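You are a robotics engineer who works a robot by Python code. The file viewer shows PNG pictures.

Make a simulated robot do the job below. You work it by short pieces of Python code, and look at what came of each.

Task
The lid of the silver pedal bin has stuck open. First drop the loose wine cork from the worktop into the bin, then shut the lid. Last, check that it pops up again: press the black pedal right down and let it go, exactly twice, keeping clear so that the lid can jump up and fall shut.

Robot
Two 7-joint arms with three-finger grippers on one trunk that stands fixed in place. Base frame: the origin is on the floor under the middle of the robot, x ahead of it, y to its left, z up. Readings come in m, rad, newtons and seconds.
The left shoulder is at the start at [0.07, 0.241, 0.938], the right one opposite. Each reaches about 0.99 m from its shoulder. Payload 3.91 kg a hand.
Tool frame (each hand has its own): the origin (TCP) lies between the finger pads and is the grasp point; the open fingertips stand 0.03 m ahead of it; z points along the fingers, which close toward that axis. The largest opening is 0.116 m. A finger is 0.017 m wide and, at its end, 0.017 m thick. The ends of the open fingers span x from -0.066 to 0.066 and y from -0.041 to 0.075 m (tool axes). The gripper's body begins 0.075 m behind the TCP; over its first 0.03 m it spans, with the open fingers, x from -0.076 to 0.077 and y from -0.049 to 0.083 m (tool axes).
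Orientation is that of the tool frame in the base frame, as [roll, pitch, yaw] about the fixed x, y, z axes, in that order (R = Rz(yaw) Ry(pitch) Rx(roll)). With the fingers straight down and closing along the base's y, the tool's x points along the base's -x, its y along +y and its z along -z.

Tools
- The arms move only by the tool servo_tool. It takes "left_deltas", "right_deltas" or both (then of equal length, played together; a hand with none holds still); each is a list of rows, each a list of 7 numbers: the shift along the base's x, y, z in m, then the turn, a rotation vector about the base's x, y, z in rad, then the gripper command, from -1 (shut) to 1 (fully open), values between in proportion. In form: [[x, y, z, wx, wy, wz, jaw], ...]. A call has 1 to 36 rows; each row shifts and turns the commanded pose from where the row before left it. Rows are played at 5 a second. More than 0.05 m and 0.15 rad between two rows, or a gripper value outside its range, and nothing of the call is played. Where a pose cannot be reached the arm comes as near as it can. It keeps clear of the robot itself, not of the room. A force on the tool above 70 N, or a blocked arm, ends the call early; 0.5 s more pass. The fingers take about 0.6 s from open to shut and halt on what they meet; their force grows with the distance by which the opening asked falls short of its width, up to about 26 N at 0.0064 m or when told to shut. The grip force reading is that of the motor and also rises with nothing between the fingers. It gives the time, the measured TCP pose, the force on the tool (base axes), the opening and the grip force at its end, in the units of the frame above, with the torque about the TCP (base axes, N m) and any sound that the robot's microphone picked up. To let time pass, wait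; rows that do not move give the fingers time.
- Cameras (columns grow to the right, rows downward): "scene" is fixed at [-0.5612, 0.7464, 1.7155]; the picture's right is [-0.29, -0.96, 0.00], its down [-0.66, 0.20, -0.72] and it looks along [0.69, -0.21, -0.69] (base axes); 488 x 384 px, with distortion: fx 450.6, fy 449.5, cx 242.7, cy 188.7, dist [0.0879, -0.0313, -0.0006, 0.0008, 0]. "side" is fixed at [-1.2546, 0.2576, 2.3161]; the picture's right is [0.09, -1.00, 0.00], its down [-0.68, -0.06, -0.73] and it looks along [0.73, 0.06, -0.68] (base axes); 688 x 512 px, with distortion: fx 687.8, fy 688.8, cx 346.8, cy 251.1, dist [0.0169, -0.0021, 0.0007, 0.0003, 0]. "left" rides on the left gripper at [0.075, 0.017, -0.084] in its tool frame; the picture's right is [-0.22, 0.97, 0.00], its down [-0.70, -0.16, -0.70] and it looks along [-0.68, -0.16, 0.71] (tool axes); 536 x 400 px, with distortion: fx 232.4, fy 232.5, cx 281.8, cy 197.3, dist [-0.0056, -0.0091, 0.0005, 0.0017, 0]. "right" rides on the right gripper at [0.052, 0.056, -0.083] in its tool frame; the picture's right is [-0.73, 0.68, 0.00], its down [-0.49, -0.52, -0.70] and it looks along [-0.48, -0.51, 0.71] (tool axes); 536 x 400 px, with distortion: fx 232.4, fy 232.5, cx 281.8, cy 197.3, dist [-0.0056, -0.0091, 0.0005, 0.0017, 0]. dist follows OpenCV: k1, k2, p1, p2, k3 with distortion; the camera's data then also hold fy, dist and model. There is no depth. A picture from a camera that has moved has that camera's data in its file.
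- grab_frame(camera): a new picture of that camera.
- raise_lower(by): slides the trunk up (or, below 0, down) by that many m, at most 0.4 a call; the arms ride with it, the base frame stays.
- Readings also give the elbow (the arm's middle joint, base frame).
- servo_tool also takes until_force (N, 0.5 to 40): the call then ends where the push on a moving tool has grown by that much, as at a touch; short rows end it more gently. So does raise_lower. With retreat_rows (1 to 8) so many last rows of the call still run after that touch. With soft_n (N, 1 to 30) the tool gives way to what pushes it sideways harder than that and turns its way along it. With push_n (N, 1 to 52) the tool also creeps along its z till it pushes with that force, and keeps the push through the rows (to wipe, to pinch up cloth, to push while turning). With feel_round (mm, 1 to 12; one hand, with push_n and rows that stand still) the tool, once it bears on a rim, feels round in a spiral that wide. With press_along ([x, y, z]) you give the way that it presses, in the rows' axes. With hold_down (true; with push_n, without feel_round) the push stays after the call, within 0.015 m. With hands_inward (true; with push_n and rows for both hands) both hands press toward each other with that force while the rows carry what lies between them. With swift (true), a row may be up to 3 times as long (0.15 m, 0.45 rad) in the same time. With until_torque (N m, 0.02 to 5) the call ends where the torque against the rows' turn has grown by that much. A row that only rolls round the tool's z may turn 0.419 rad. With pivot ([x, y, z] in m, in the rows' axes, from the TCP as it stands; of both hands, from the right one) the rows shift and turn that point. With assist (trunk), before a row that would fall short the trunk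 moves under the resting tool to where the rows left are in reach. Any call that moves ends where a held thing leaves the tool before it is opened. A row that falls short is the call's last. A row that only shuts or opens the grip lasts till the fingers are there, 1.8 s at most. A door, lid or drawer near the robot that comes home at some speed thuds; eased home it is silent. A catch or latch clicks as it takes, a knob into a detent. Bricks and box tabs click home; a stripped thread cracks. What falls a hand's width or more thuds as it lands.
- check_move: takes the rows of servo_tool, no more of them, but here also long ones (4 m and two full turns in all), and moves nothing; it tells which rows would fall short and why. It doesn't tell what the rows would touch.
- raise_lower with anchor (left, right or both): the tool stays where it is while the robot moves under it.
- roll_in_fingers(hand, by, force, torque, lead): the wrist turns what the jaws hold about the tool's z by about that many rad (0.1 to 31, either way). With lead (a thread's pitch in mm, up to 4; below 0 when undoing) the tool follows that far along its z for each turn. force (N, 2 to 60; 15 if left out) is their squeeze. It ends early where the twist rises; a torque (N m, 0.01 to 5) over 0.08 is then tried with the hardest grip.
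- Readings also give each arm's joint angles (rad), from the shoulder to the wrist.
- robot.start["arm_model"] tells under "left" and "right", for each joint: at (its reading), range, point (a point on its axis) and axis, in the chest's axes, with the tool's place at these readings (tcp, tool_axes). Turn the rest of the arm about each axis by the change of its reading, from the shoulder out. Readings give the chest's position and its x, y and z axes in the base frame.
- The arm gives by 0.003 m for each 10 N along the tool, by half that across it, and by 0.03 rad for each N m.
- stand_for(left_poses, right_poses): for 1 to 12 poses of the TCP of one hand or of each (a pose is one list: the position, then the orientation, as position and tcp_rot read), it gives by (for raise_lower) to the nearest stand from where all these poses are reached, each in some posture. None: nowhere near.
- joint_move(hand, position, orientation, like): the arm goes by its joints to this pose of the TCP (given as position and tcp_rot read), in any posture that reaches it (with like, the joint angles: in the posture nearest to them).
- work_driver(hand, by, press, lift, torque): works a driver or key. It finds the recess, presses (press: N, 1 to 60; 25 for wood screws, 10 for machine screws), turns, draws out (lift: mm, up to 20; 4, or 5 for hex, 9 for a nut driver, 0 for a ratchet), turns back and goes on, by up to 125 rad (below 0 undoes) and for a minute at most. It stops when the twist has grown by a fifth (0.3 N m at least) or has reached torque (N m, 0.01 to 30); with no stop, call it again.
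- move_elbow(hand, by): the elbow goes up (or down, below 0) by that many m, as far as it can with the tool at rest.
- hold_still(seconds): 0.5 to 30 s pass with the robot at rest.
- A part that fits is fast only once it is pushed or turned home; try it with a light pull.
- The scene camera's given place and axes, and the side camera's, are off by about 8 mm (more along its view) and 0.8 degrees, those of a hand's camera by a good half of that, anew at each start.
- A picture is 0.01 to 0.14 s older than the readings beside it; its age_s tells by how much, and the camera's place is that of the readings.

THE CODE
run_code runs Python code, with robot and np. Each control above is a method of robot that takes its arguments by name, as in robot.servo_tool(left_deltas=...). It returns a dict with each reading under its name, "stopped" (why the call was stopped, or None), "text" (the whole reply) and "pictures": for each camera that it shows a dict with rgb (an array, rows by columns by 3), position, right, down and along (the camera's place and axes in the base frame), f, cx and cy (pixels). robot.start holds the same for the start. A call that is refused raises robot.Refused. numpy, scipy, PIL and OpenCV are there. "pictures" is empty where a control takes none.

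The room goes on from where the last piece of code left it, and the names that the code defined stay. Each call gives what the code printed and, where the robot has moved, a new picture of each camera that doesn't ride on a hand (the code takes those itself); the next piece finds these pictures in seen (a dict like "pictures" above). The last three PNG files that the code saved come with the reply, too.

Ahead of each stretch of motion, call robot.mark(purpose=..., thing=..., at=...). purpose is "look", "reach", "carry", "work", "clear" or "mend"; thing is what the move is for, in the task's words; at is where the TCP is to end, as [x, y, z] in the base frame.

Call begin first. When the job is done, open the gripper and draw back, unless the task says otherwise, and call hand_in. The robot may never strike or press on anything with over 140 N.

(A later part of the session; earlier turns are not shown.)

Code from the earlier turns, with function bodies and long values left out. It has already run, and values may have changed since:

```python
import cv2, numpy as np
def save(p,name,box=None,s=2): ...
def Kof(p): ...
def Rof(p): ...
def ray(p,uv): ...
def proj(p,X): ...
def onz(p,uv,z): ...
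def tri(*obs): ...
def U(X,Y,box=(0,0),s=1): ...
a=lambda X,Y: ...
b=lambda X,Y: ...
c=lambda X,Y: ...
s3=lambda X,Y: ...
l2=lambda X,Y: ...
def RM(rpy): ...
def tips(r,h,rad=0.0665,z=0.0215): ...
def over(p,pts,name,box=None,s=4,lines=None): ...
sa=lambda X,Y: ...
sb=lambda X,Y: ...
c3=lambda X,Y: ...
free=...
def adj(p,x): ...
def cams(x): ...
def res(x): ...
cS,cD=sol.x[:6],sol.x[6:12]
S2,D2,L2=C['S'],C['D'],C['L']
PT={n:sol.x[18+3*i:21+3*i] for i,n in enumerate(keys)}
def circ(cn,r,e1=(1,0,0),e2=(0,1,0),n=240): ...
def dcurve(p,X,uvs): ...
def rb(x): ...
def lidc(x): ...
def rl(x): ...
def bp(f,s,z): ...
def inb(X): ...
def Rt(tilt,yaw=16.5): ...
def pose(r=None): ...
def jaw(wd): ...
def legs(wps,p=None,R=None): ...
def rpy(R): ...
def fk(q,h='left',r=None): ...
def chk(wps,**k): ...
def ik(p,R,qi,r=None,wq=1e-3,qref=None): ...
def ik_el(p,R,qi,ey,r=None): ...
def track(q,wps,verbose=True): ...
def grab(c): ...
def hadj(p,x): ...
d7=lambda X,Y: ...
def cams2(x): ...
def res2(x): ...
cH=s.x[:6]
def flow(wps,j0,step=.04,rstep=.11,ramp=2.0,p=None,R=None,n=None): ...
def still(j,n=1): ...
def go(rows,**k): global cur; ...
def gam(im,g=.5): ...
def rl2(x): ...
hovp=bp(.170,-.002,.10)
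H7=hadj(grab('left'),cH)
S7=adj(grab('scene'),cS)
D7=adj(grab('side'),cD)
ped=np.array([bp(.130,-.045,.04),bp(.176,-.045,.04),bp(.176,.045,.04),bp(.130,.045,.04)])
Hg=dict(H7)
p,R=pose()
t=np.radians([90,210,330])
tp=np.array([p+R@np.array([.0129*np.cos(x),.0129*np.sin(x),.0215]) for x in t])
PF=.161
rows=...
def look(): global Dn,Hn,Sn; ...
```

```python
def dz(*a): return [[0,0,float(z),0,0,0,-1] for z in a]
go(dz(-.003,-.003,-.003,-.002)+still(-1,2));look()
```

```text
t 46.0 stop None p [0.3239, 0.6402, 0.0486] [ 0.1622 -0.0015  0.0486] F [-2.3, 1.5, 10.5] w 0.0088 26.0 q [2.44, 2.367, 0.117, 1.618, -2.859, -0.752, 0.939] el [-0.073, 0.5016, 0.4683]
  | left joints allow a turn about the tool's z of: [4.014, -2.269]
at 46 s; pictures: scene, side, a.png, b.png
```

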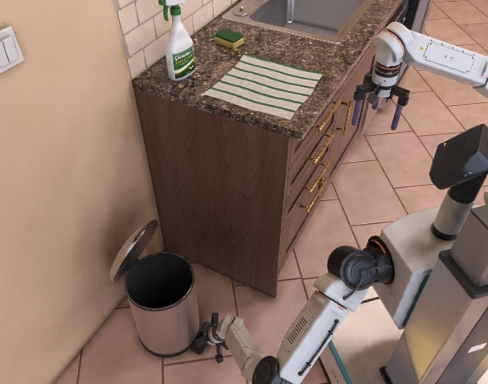

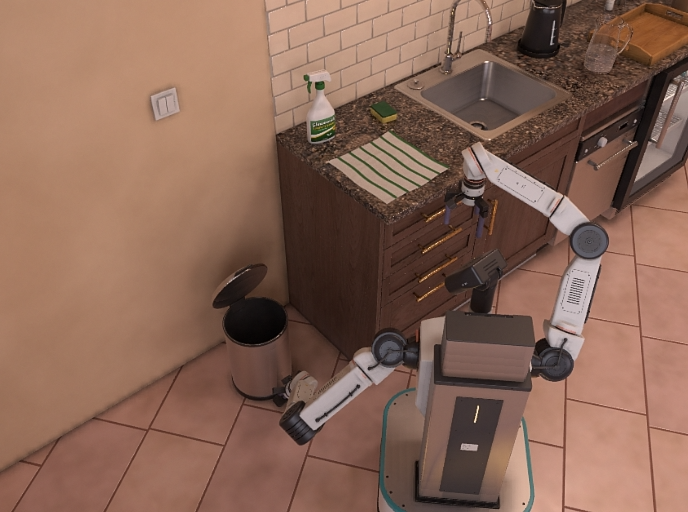

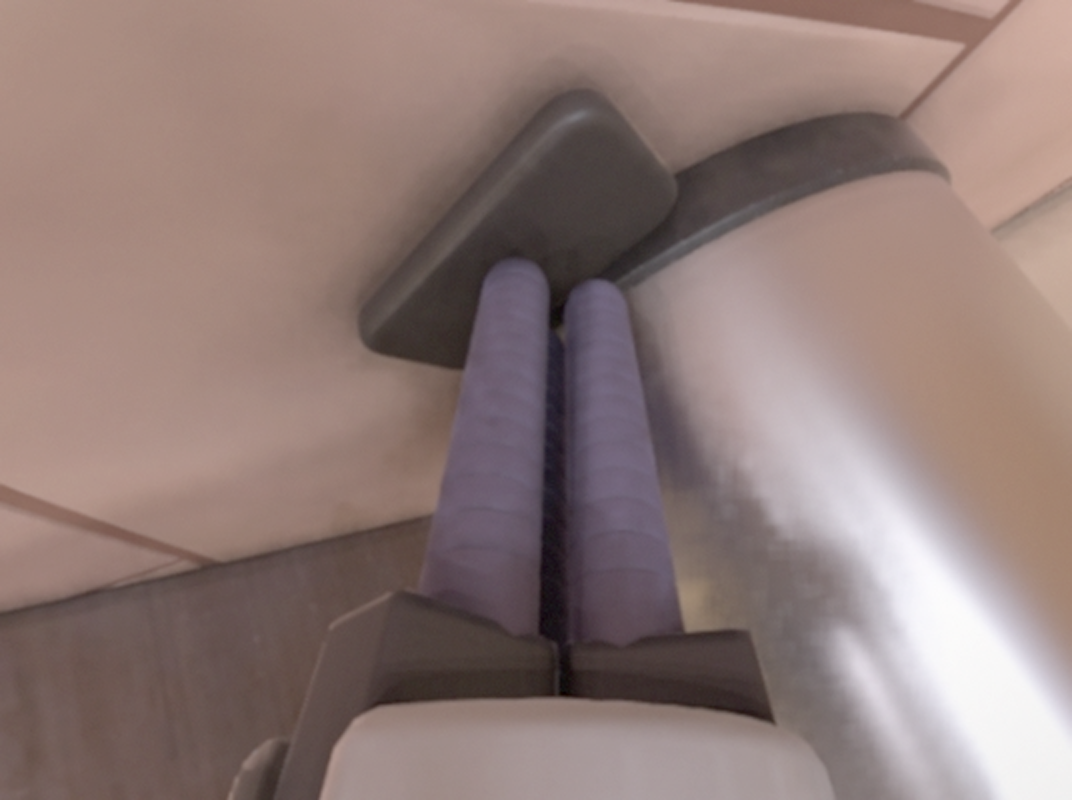

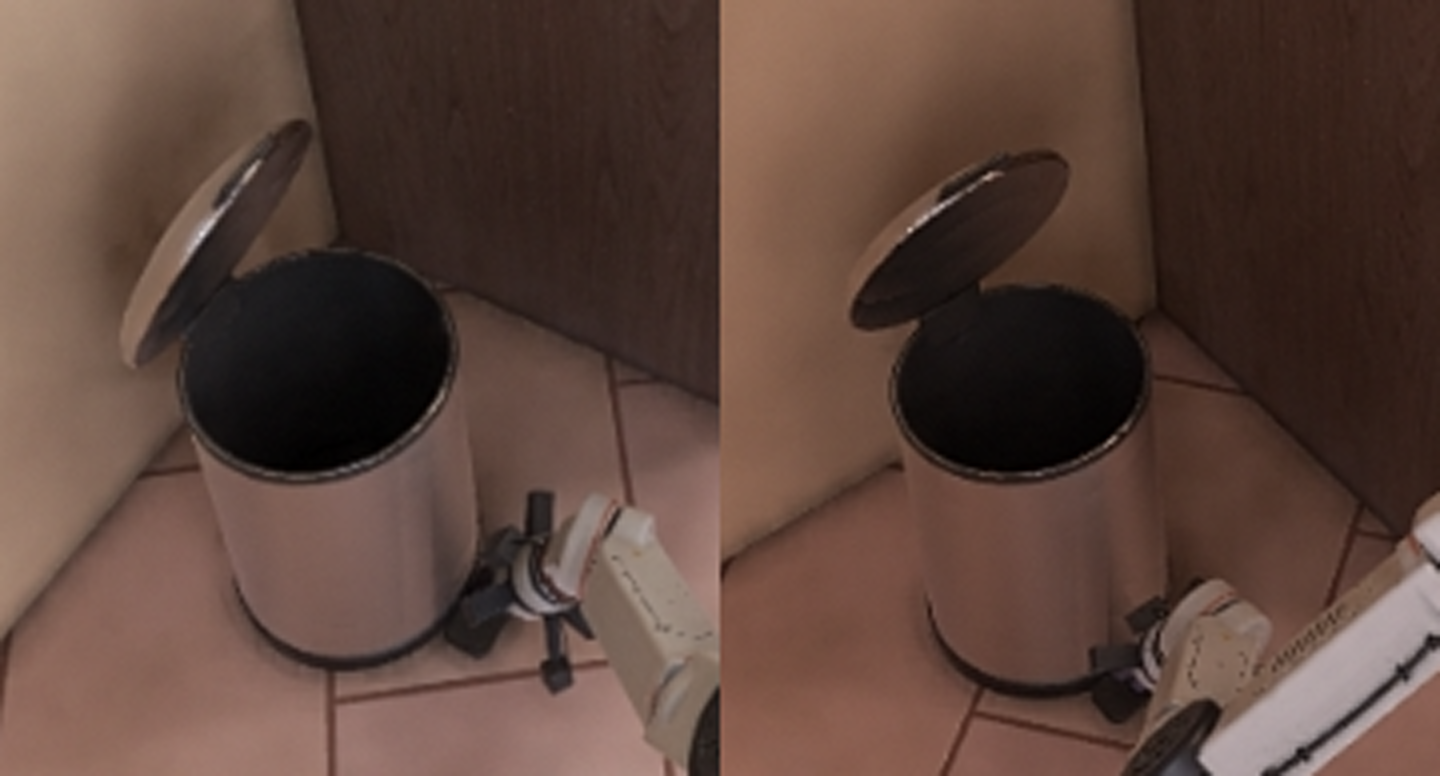

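```python
go(dz(-.002,-.002,-.002)+still(-1,2));look()
```

```text
t 49.5 stop None p [0.3239, 0.6401, 0.0484] [ 0.1622 -0.0014  0.0484] F [-4.5, -0.6, 24.3] w 0.0088 25.7 q [2.445, 2.368, 0.113, 1.613, -2.862, -0.752, 0.937] el [-0.0724, 0.5023, 0.4673]
  | left joints allow a turn about the tool's z of: [4.014, -2.269]
at 50 s; pictures: scene, side, a.png, b.png
```

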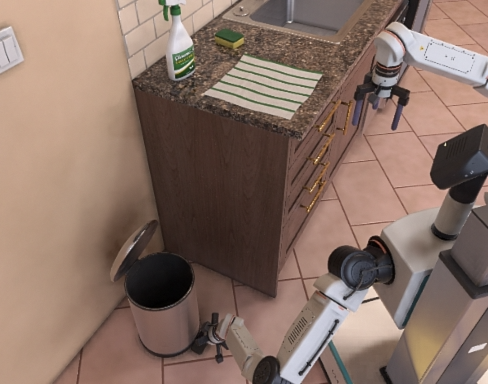

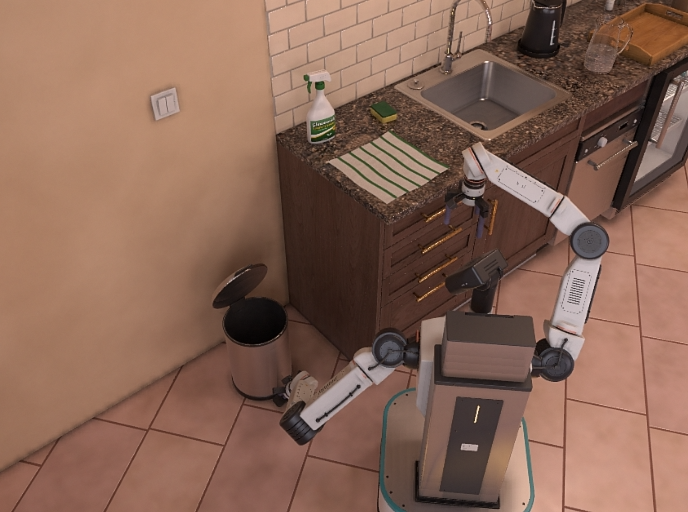

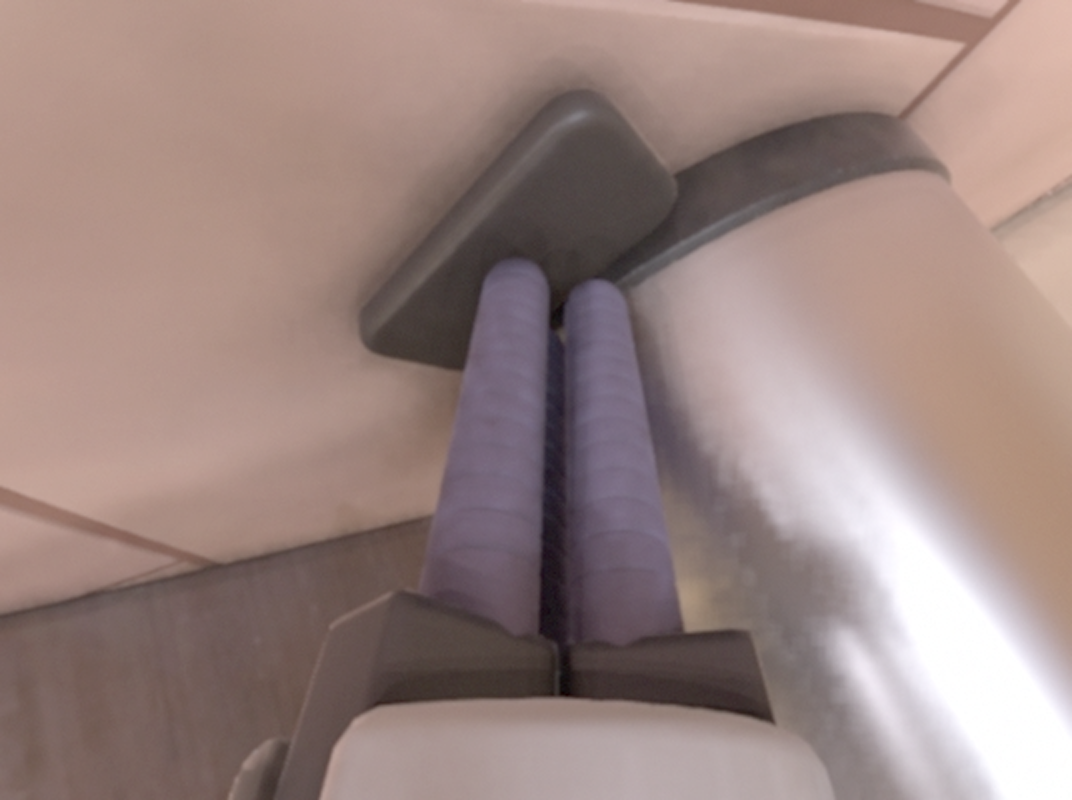

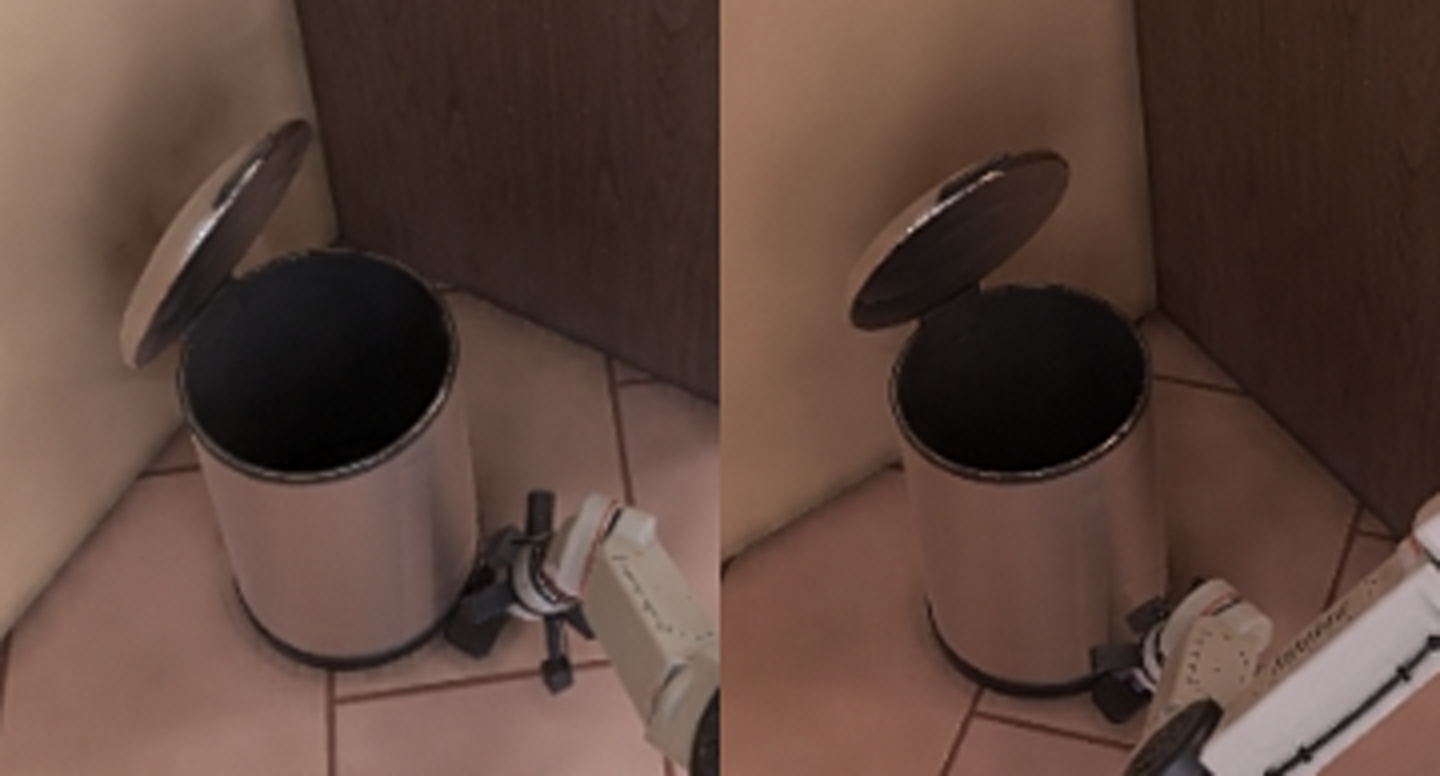

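```python
robot.mark(purpose="clear",thing="black pedal, first release",at=[float(v) for v in bp(PF,-.002,.09)])
go(dz(.008,.016,.017,.010))
cur=robot.hold_still(seconds=2.5);print(cur['left_position'],cur['left_wrist_force'],[l for l in cur['text'].split('\n') if 'heard' in l])
look()
```

```text
t 51.8 stop None p [0.3225, 0.6415, 0.0894] [ 0.1622 -0.0034  0.0894] F [0.6, -0.4, 0.3] w 0.0088 25.6 q [2.332, 2.318, 0.206, 1.742, -2.775, -0.819, 0.96] el [-0.0871, 0.5172, 0.4962]
  | left joints allow a turn about the tool's z of: [4.363, -2.269]
  | heard: thud
[0.3226, 0.6415, 0.0895] [-0.4, 0.5, -0.1] []
at 55 s; pictures: scene, side, a.png, b.png
```

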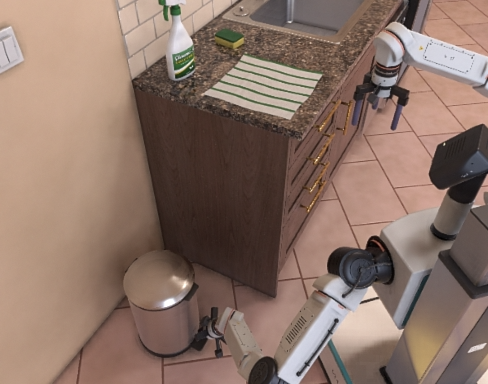

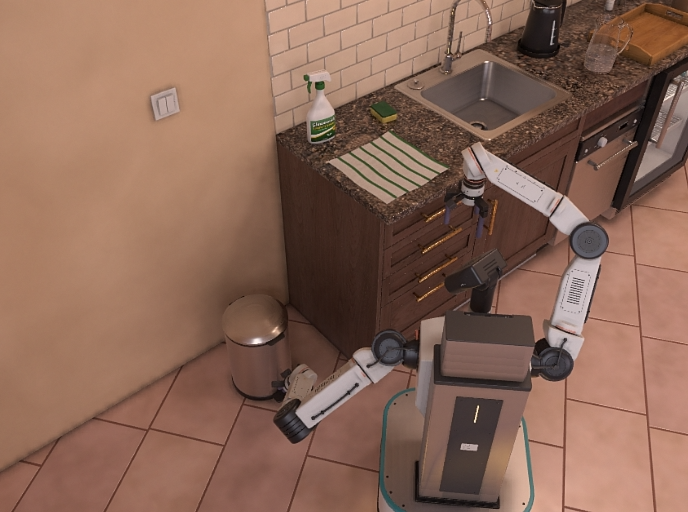

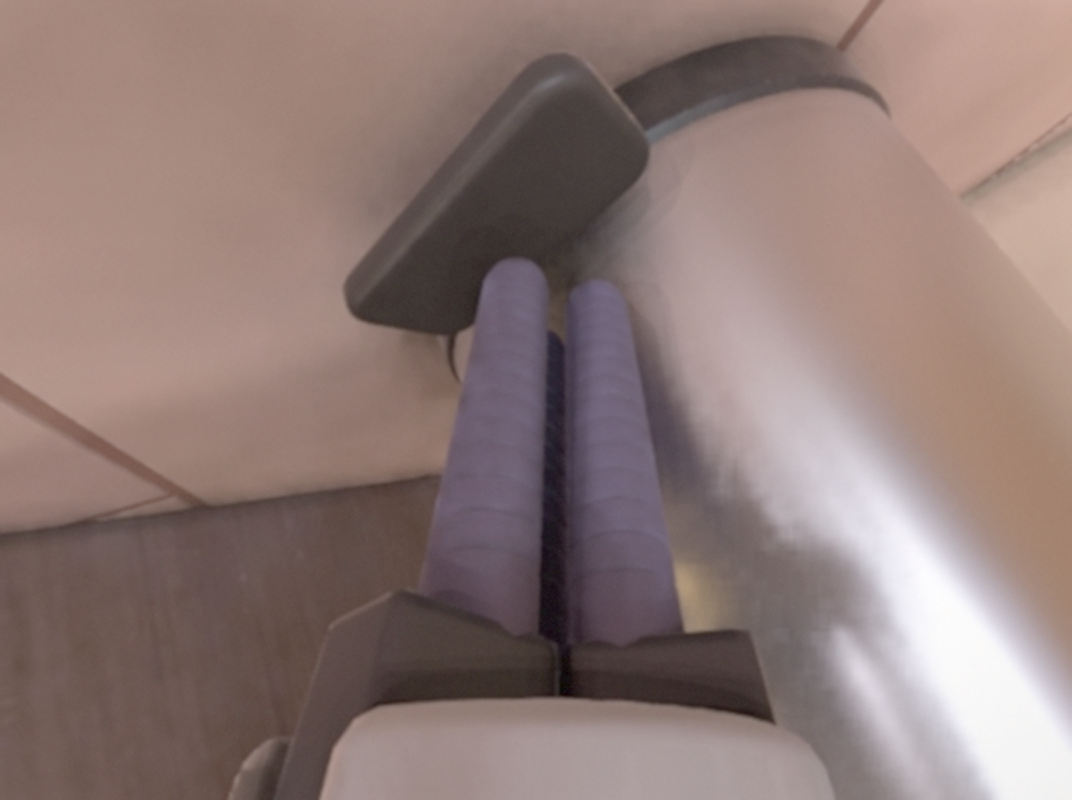

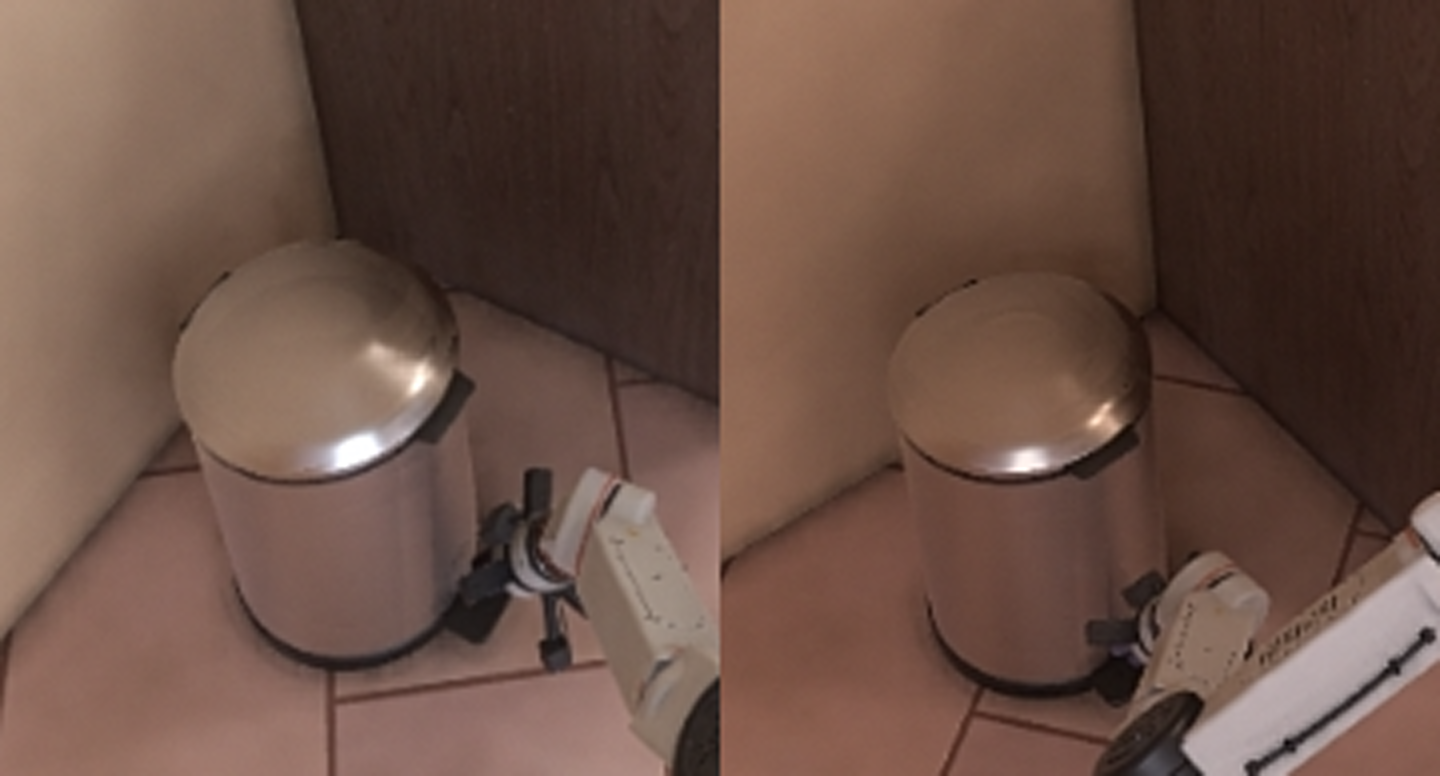

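```python
robot.mark(purpose="work",thing="black pedal, second press",at=[float(v) for v in bp(PF,-.002,.048)])
go(dz(-.005,-.008,-.006,-.005,-.005,-.005,-.005,-.004,-.003,-.003,-.002)+still(-1,2));look()
```

```text
t 57.6 stop None p [0.3254, 0.6408, 0.0475] [ 0.1607 -0.0008  0.0475] F [-4.3, -0.5, 25.8] w 0.0083 26.0 q [2.442, 2.361, 0.11, 1.613, -2.857, -0.744, 0.941] el [-0.0736, 0.5047, 0.4701]
  | left joints allow a turn about the tool's z of: [4.014, -2.269]
  | heard: click
at 58 s; pictures: scene, side, a.png, b.png
```

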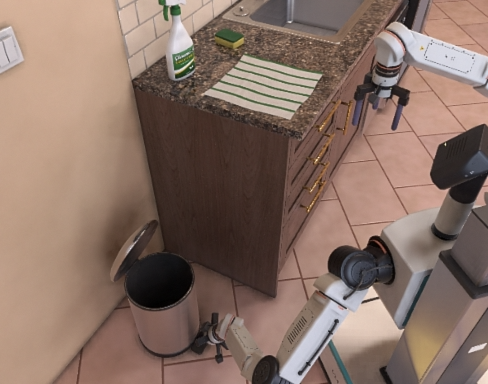

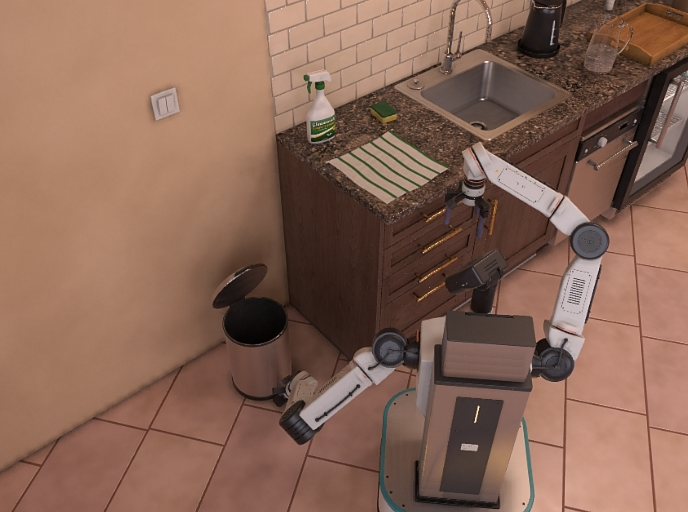

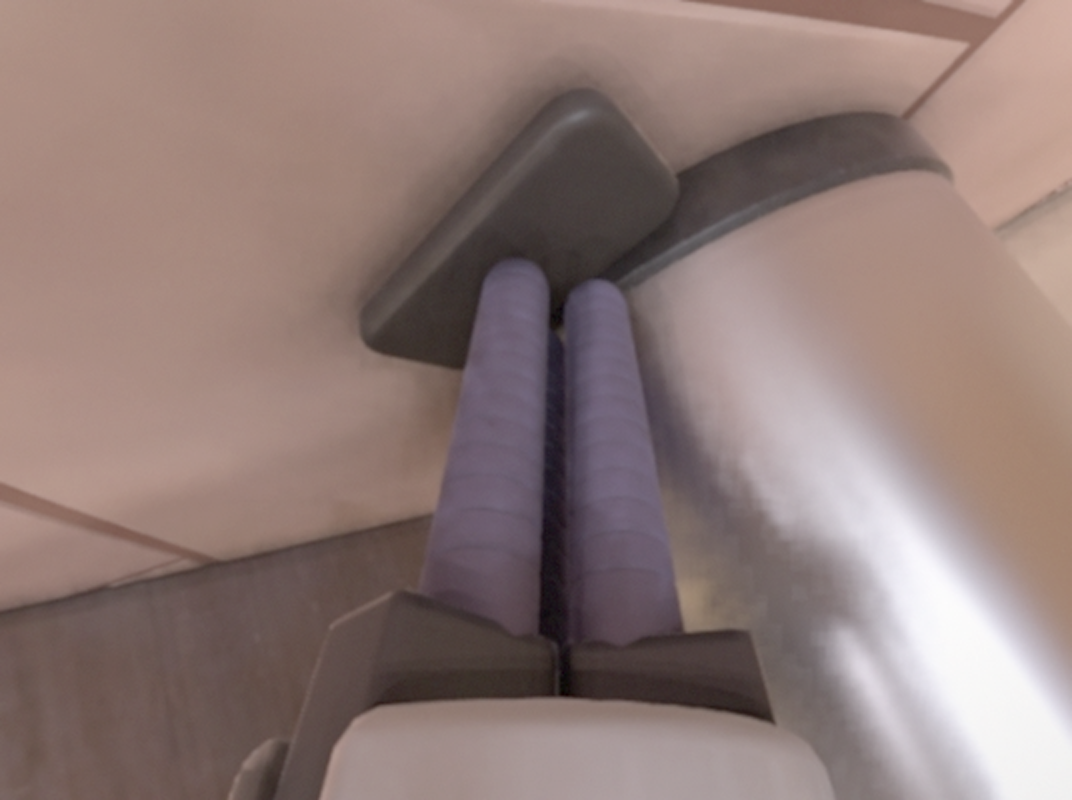

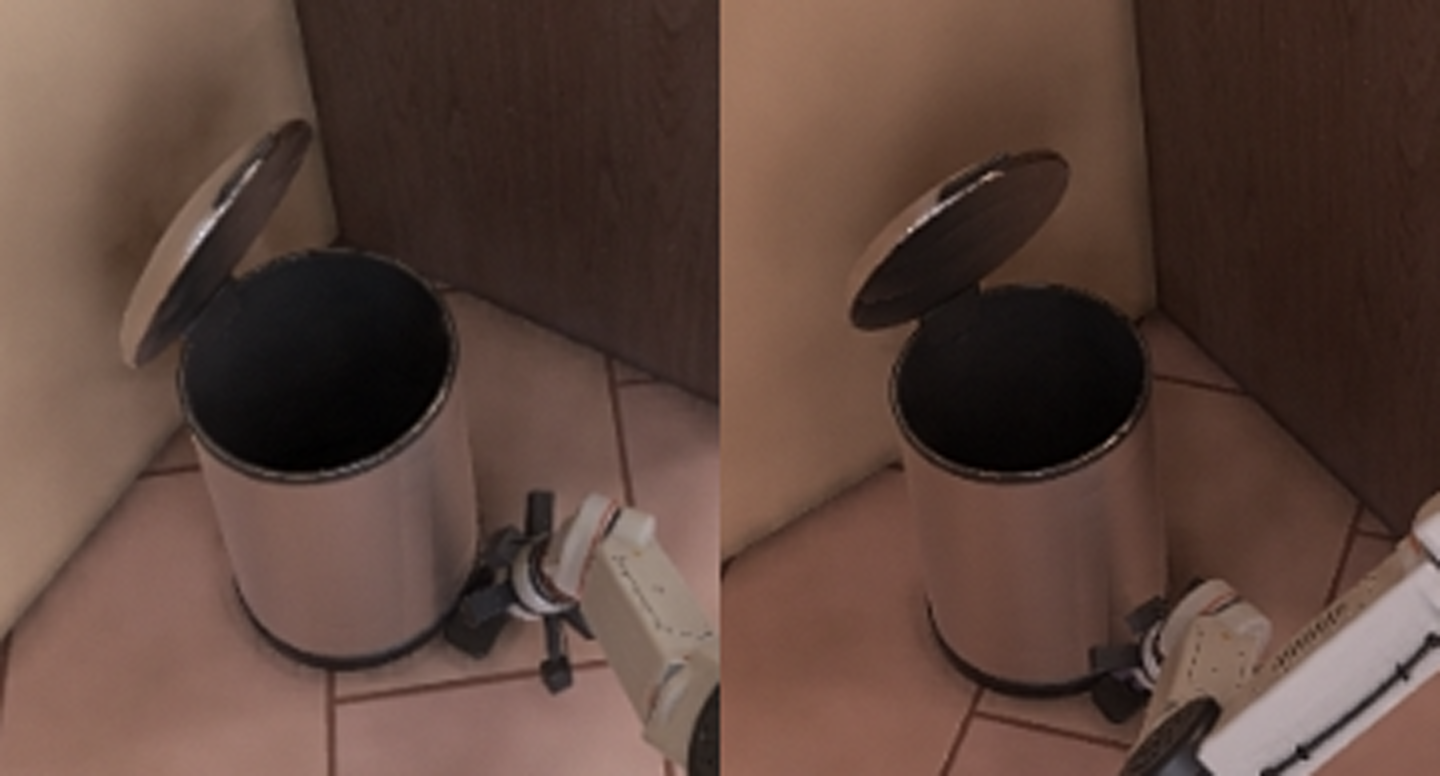

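```python
fin=bp(.28,-.03,.21)
pc=bp(.161,-.002,.039)
rows=dz(.008,.016,.020)+flow([(bp(.185,-.005,.125),Rt(33),-1),(bp(.225,-.015,.17),Rt(29),-.4),(fin,Rt(24),1)],-1,step=.03,ramp=1.5,p=pc+[0,0,.044],R=Rt(35))
t=robot.check_move(left_deltas=rows)['text'];print(len(rows),t)
if 'every row' in t:
    robot.mark(purpose="clear",thing="black pedal, second release",at=[float(v) for v in fin])
    go(rows+still(1,2));look()
```

```text
11 every row is in reach
t 63.0 stop None p [0.2209, 0.5742, 0.2093] [ 0.281  -0.0308  0.2093] F [0.0, -0.3, -0.3] w 0.116 0.0 q [1.712, 2.358, 0.672, 2.248, -2.41, -0.99, 0.937] el [-0.173, 0.5211, 0.6278]
  | left joints allow a turn about the tool's z of: [4.887, -2.269]
  | heard: thud
at 63 s; pictures: scene, side, a.png, b.png
```

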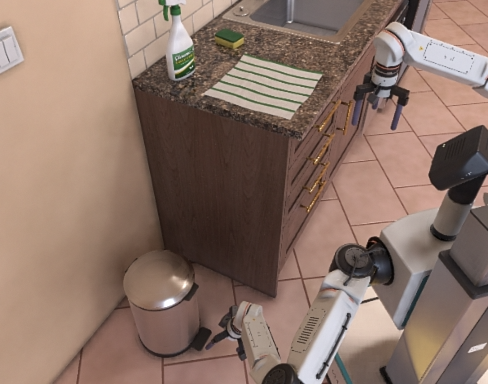

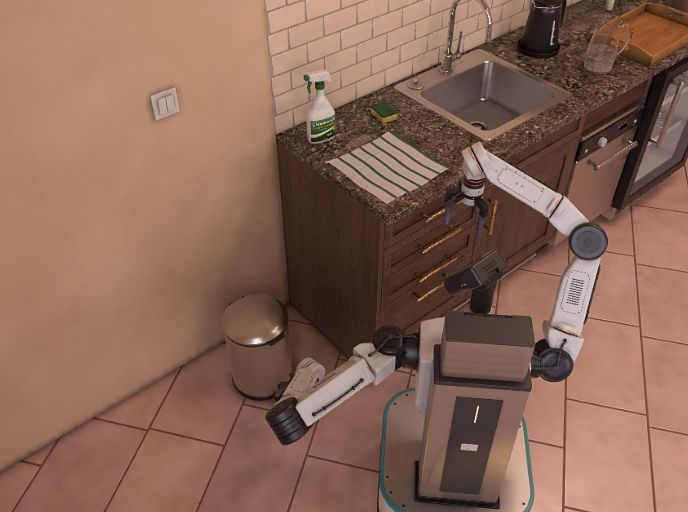

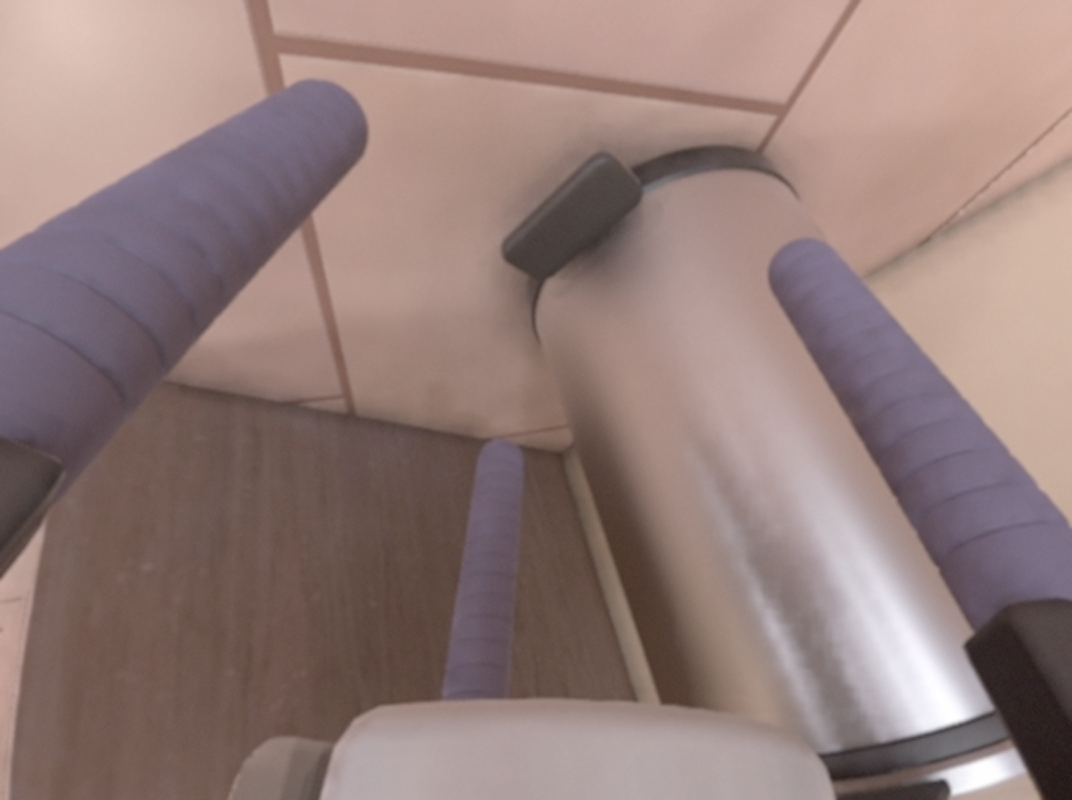

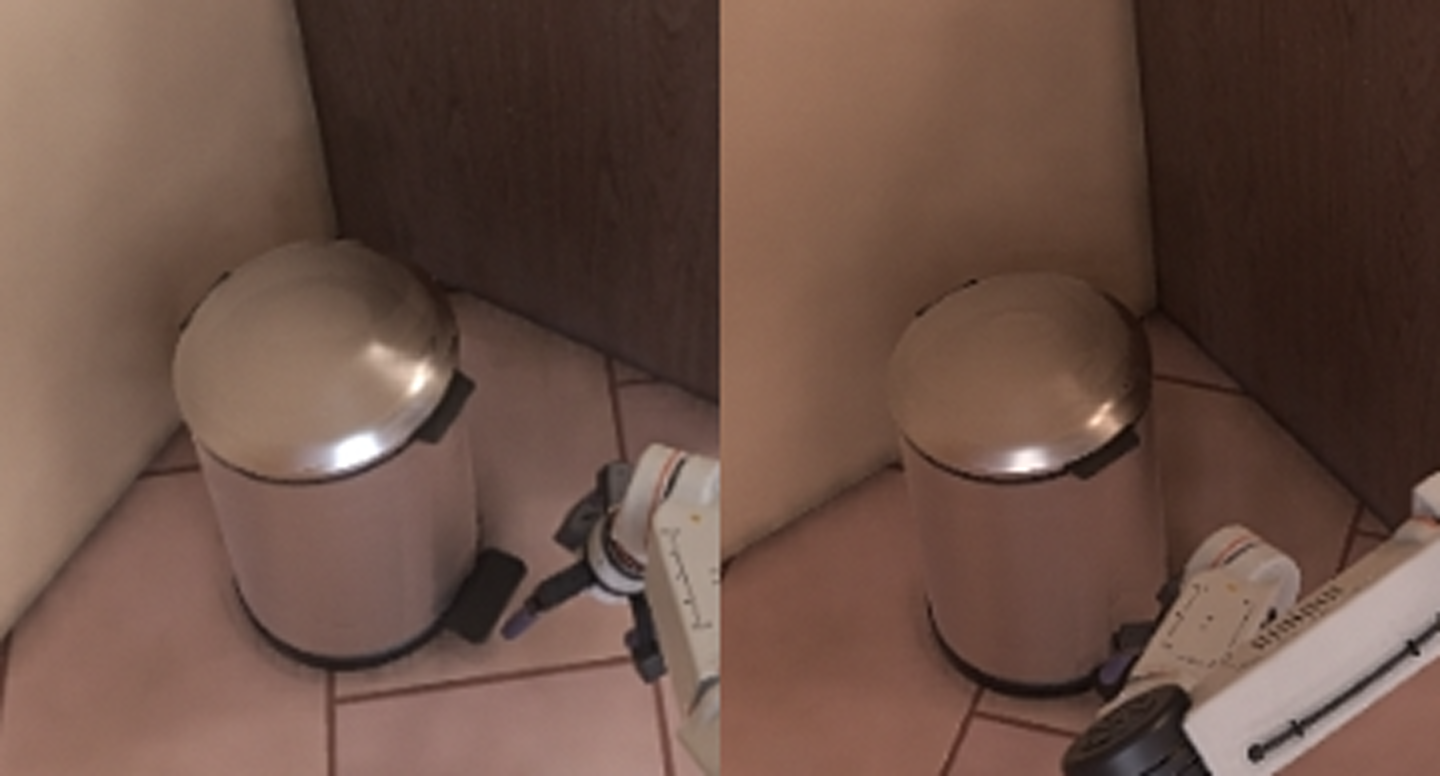

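Request:
hand_in()

```text
Handed in.
```

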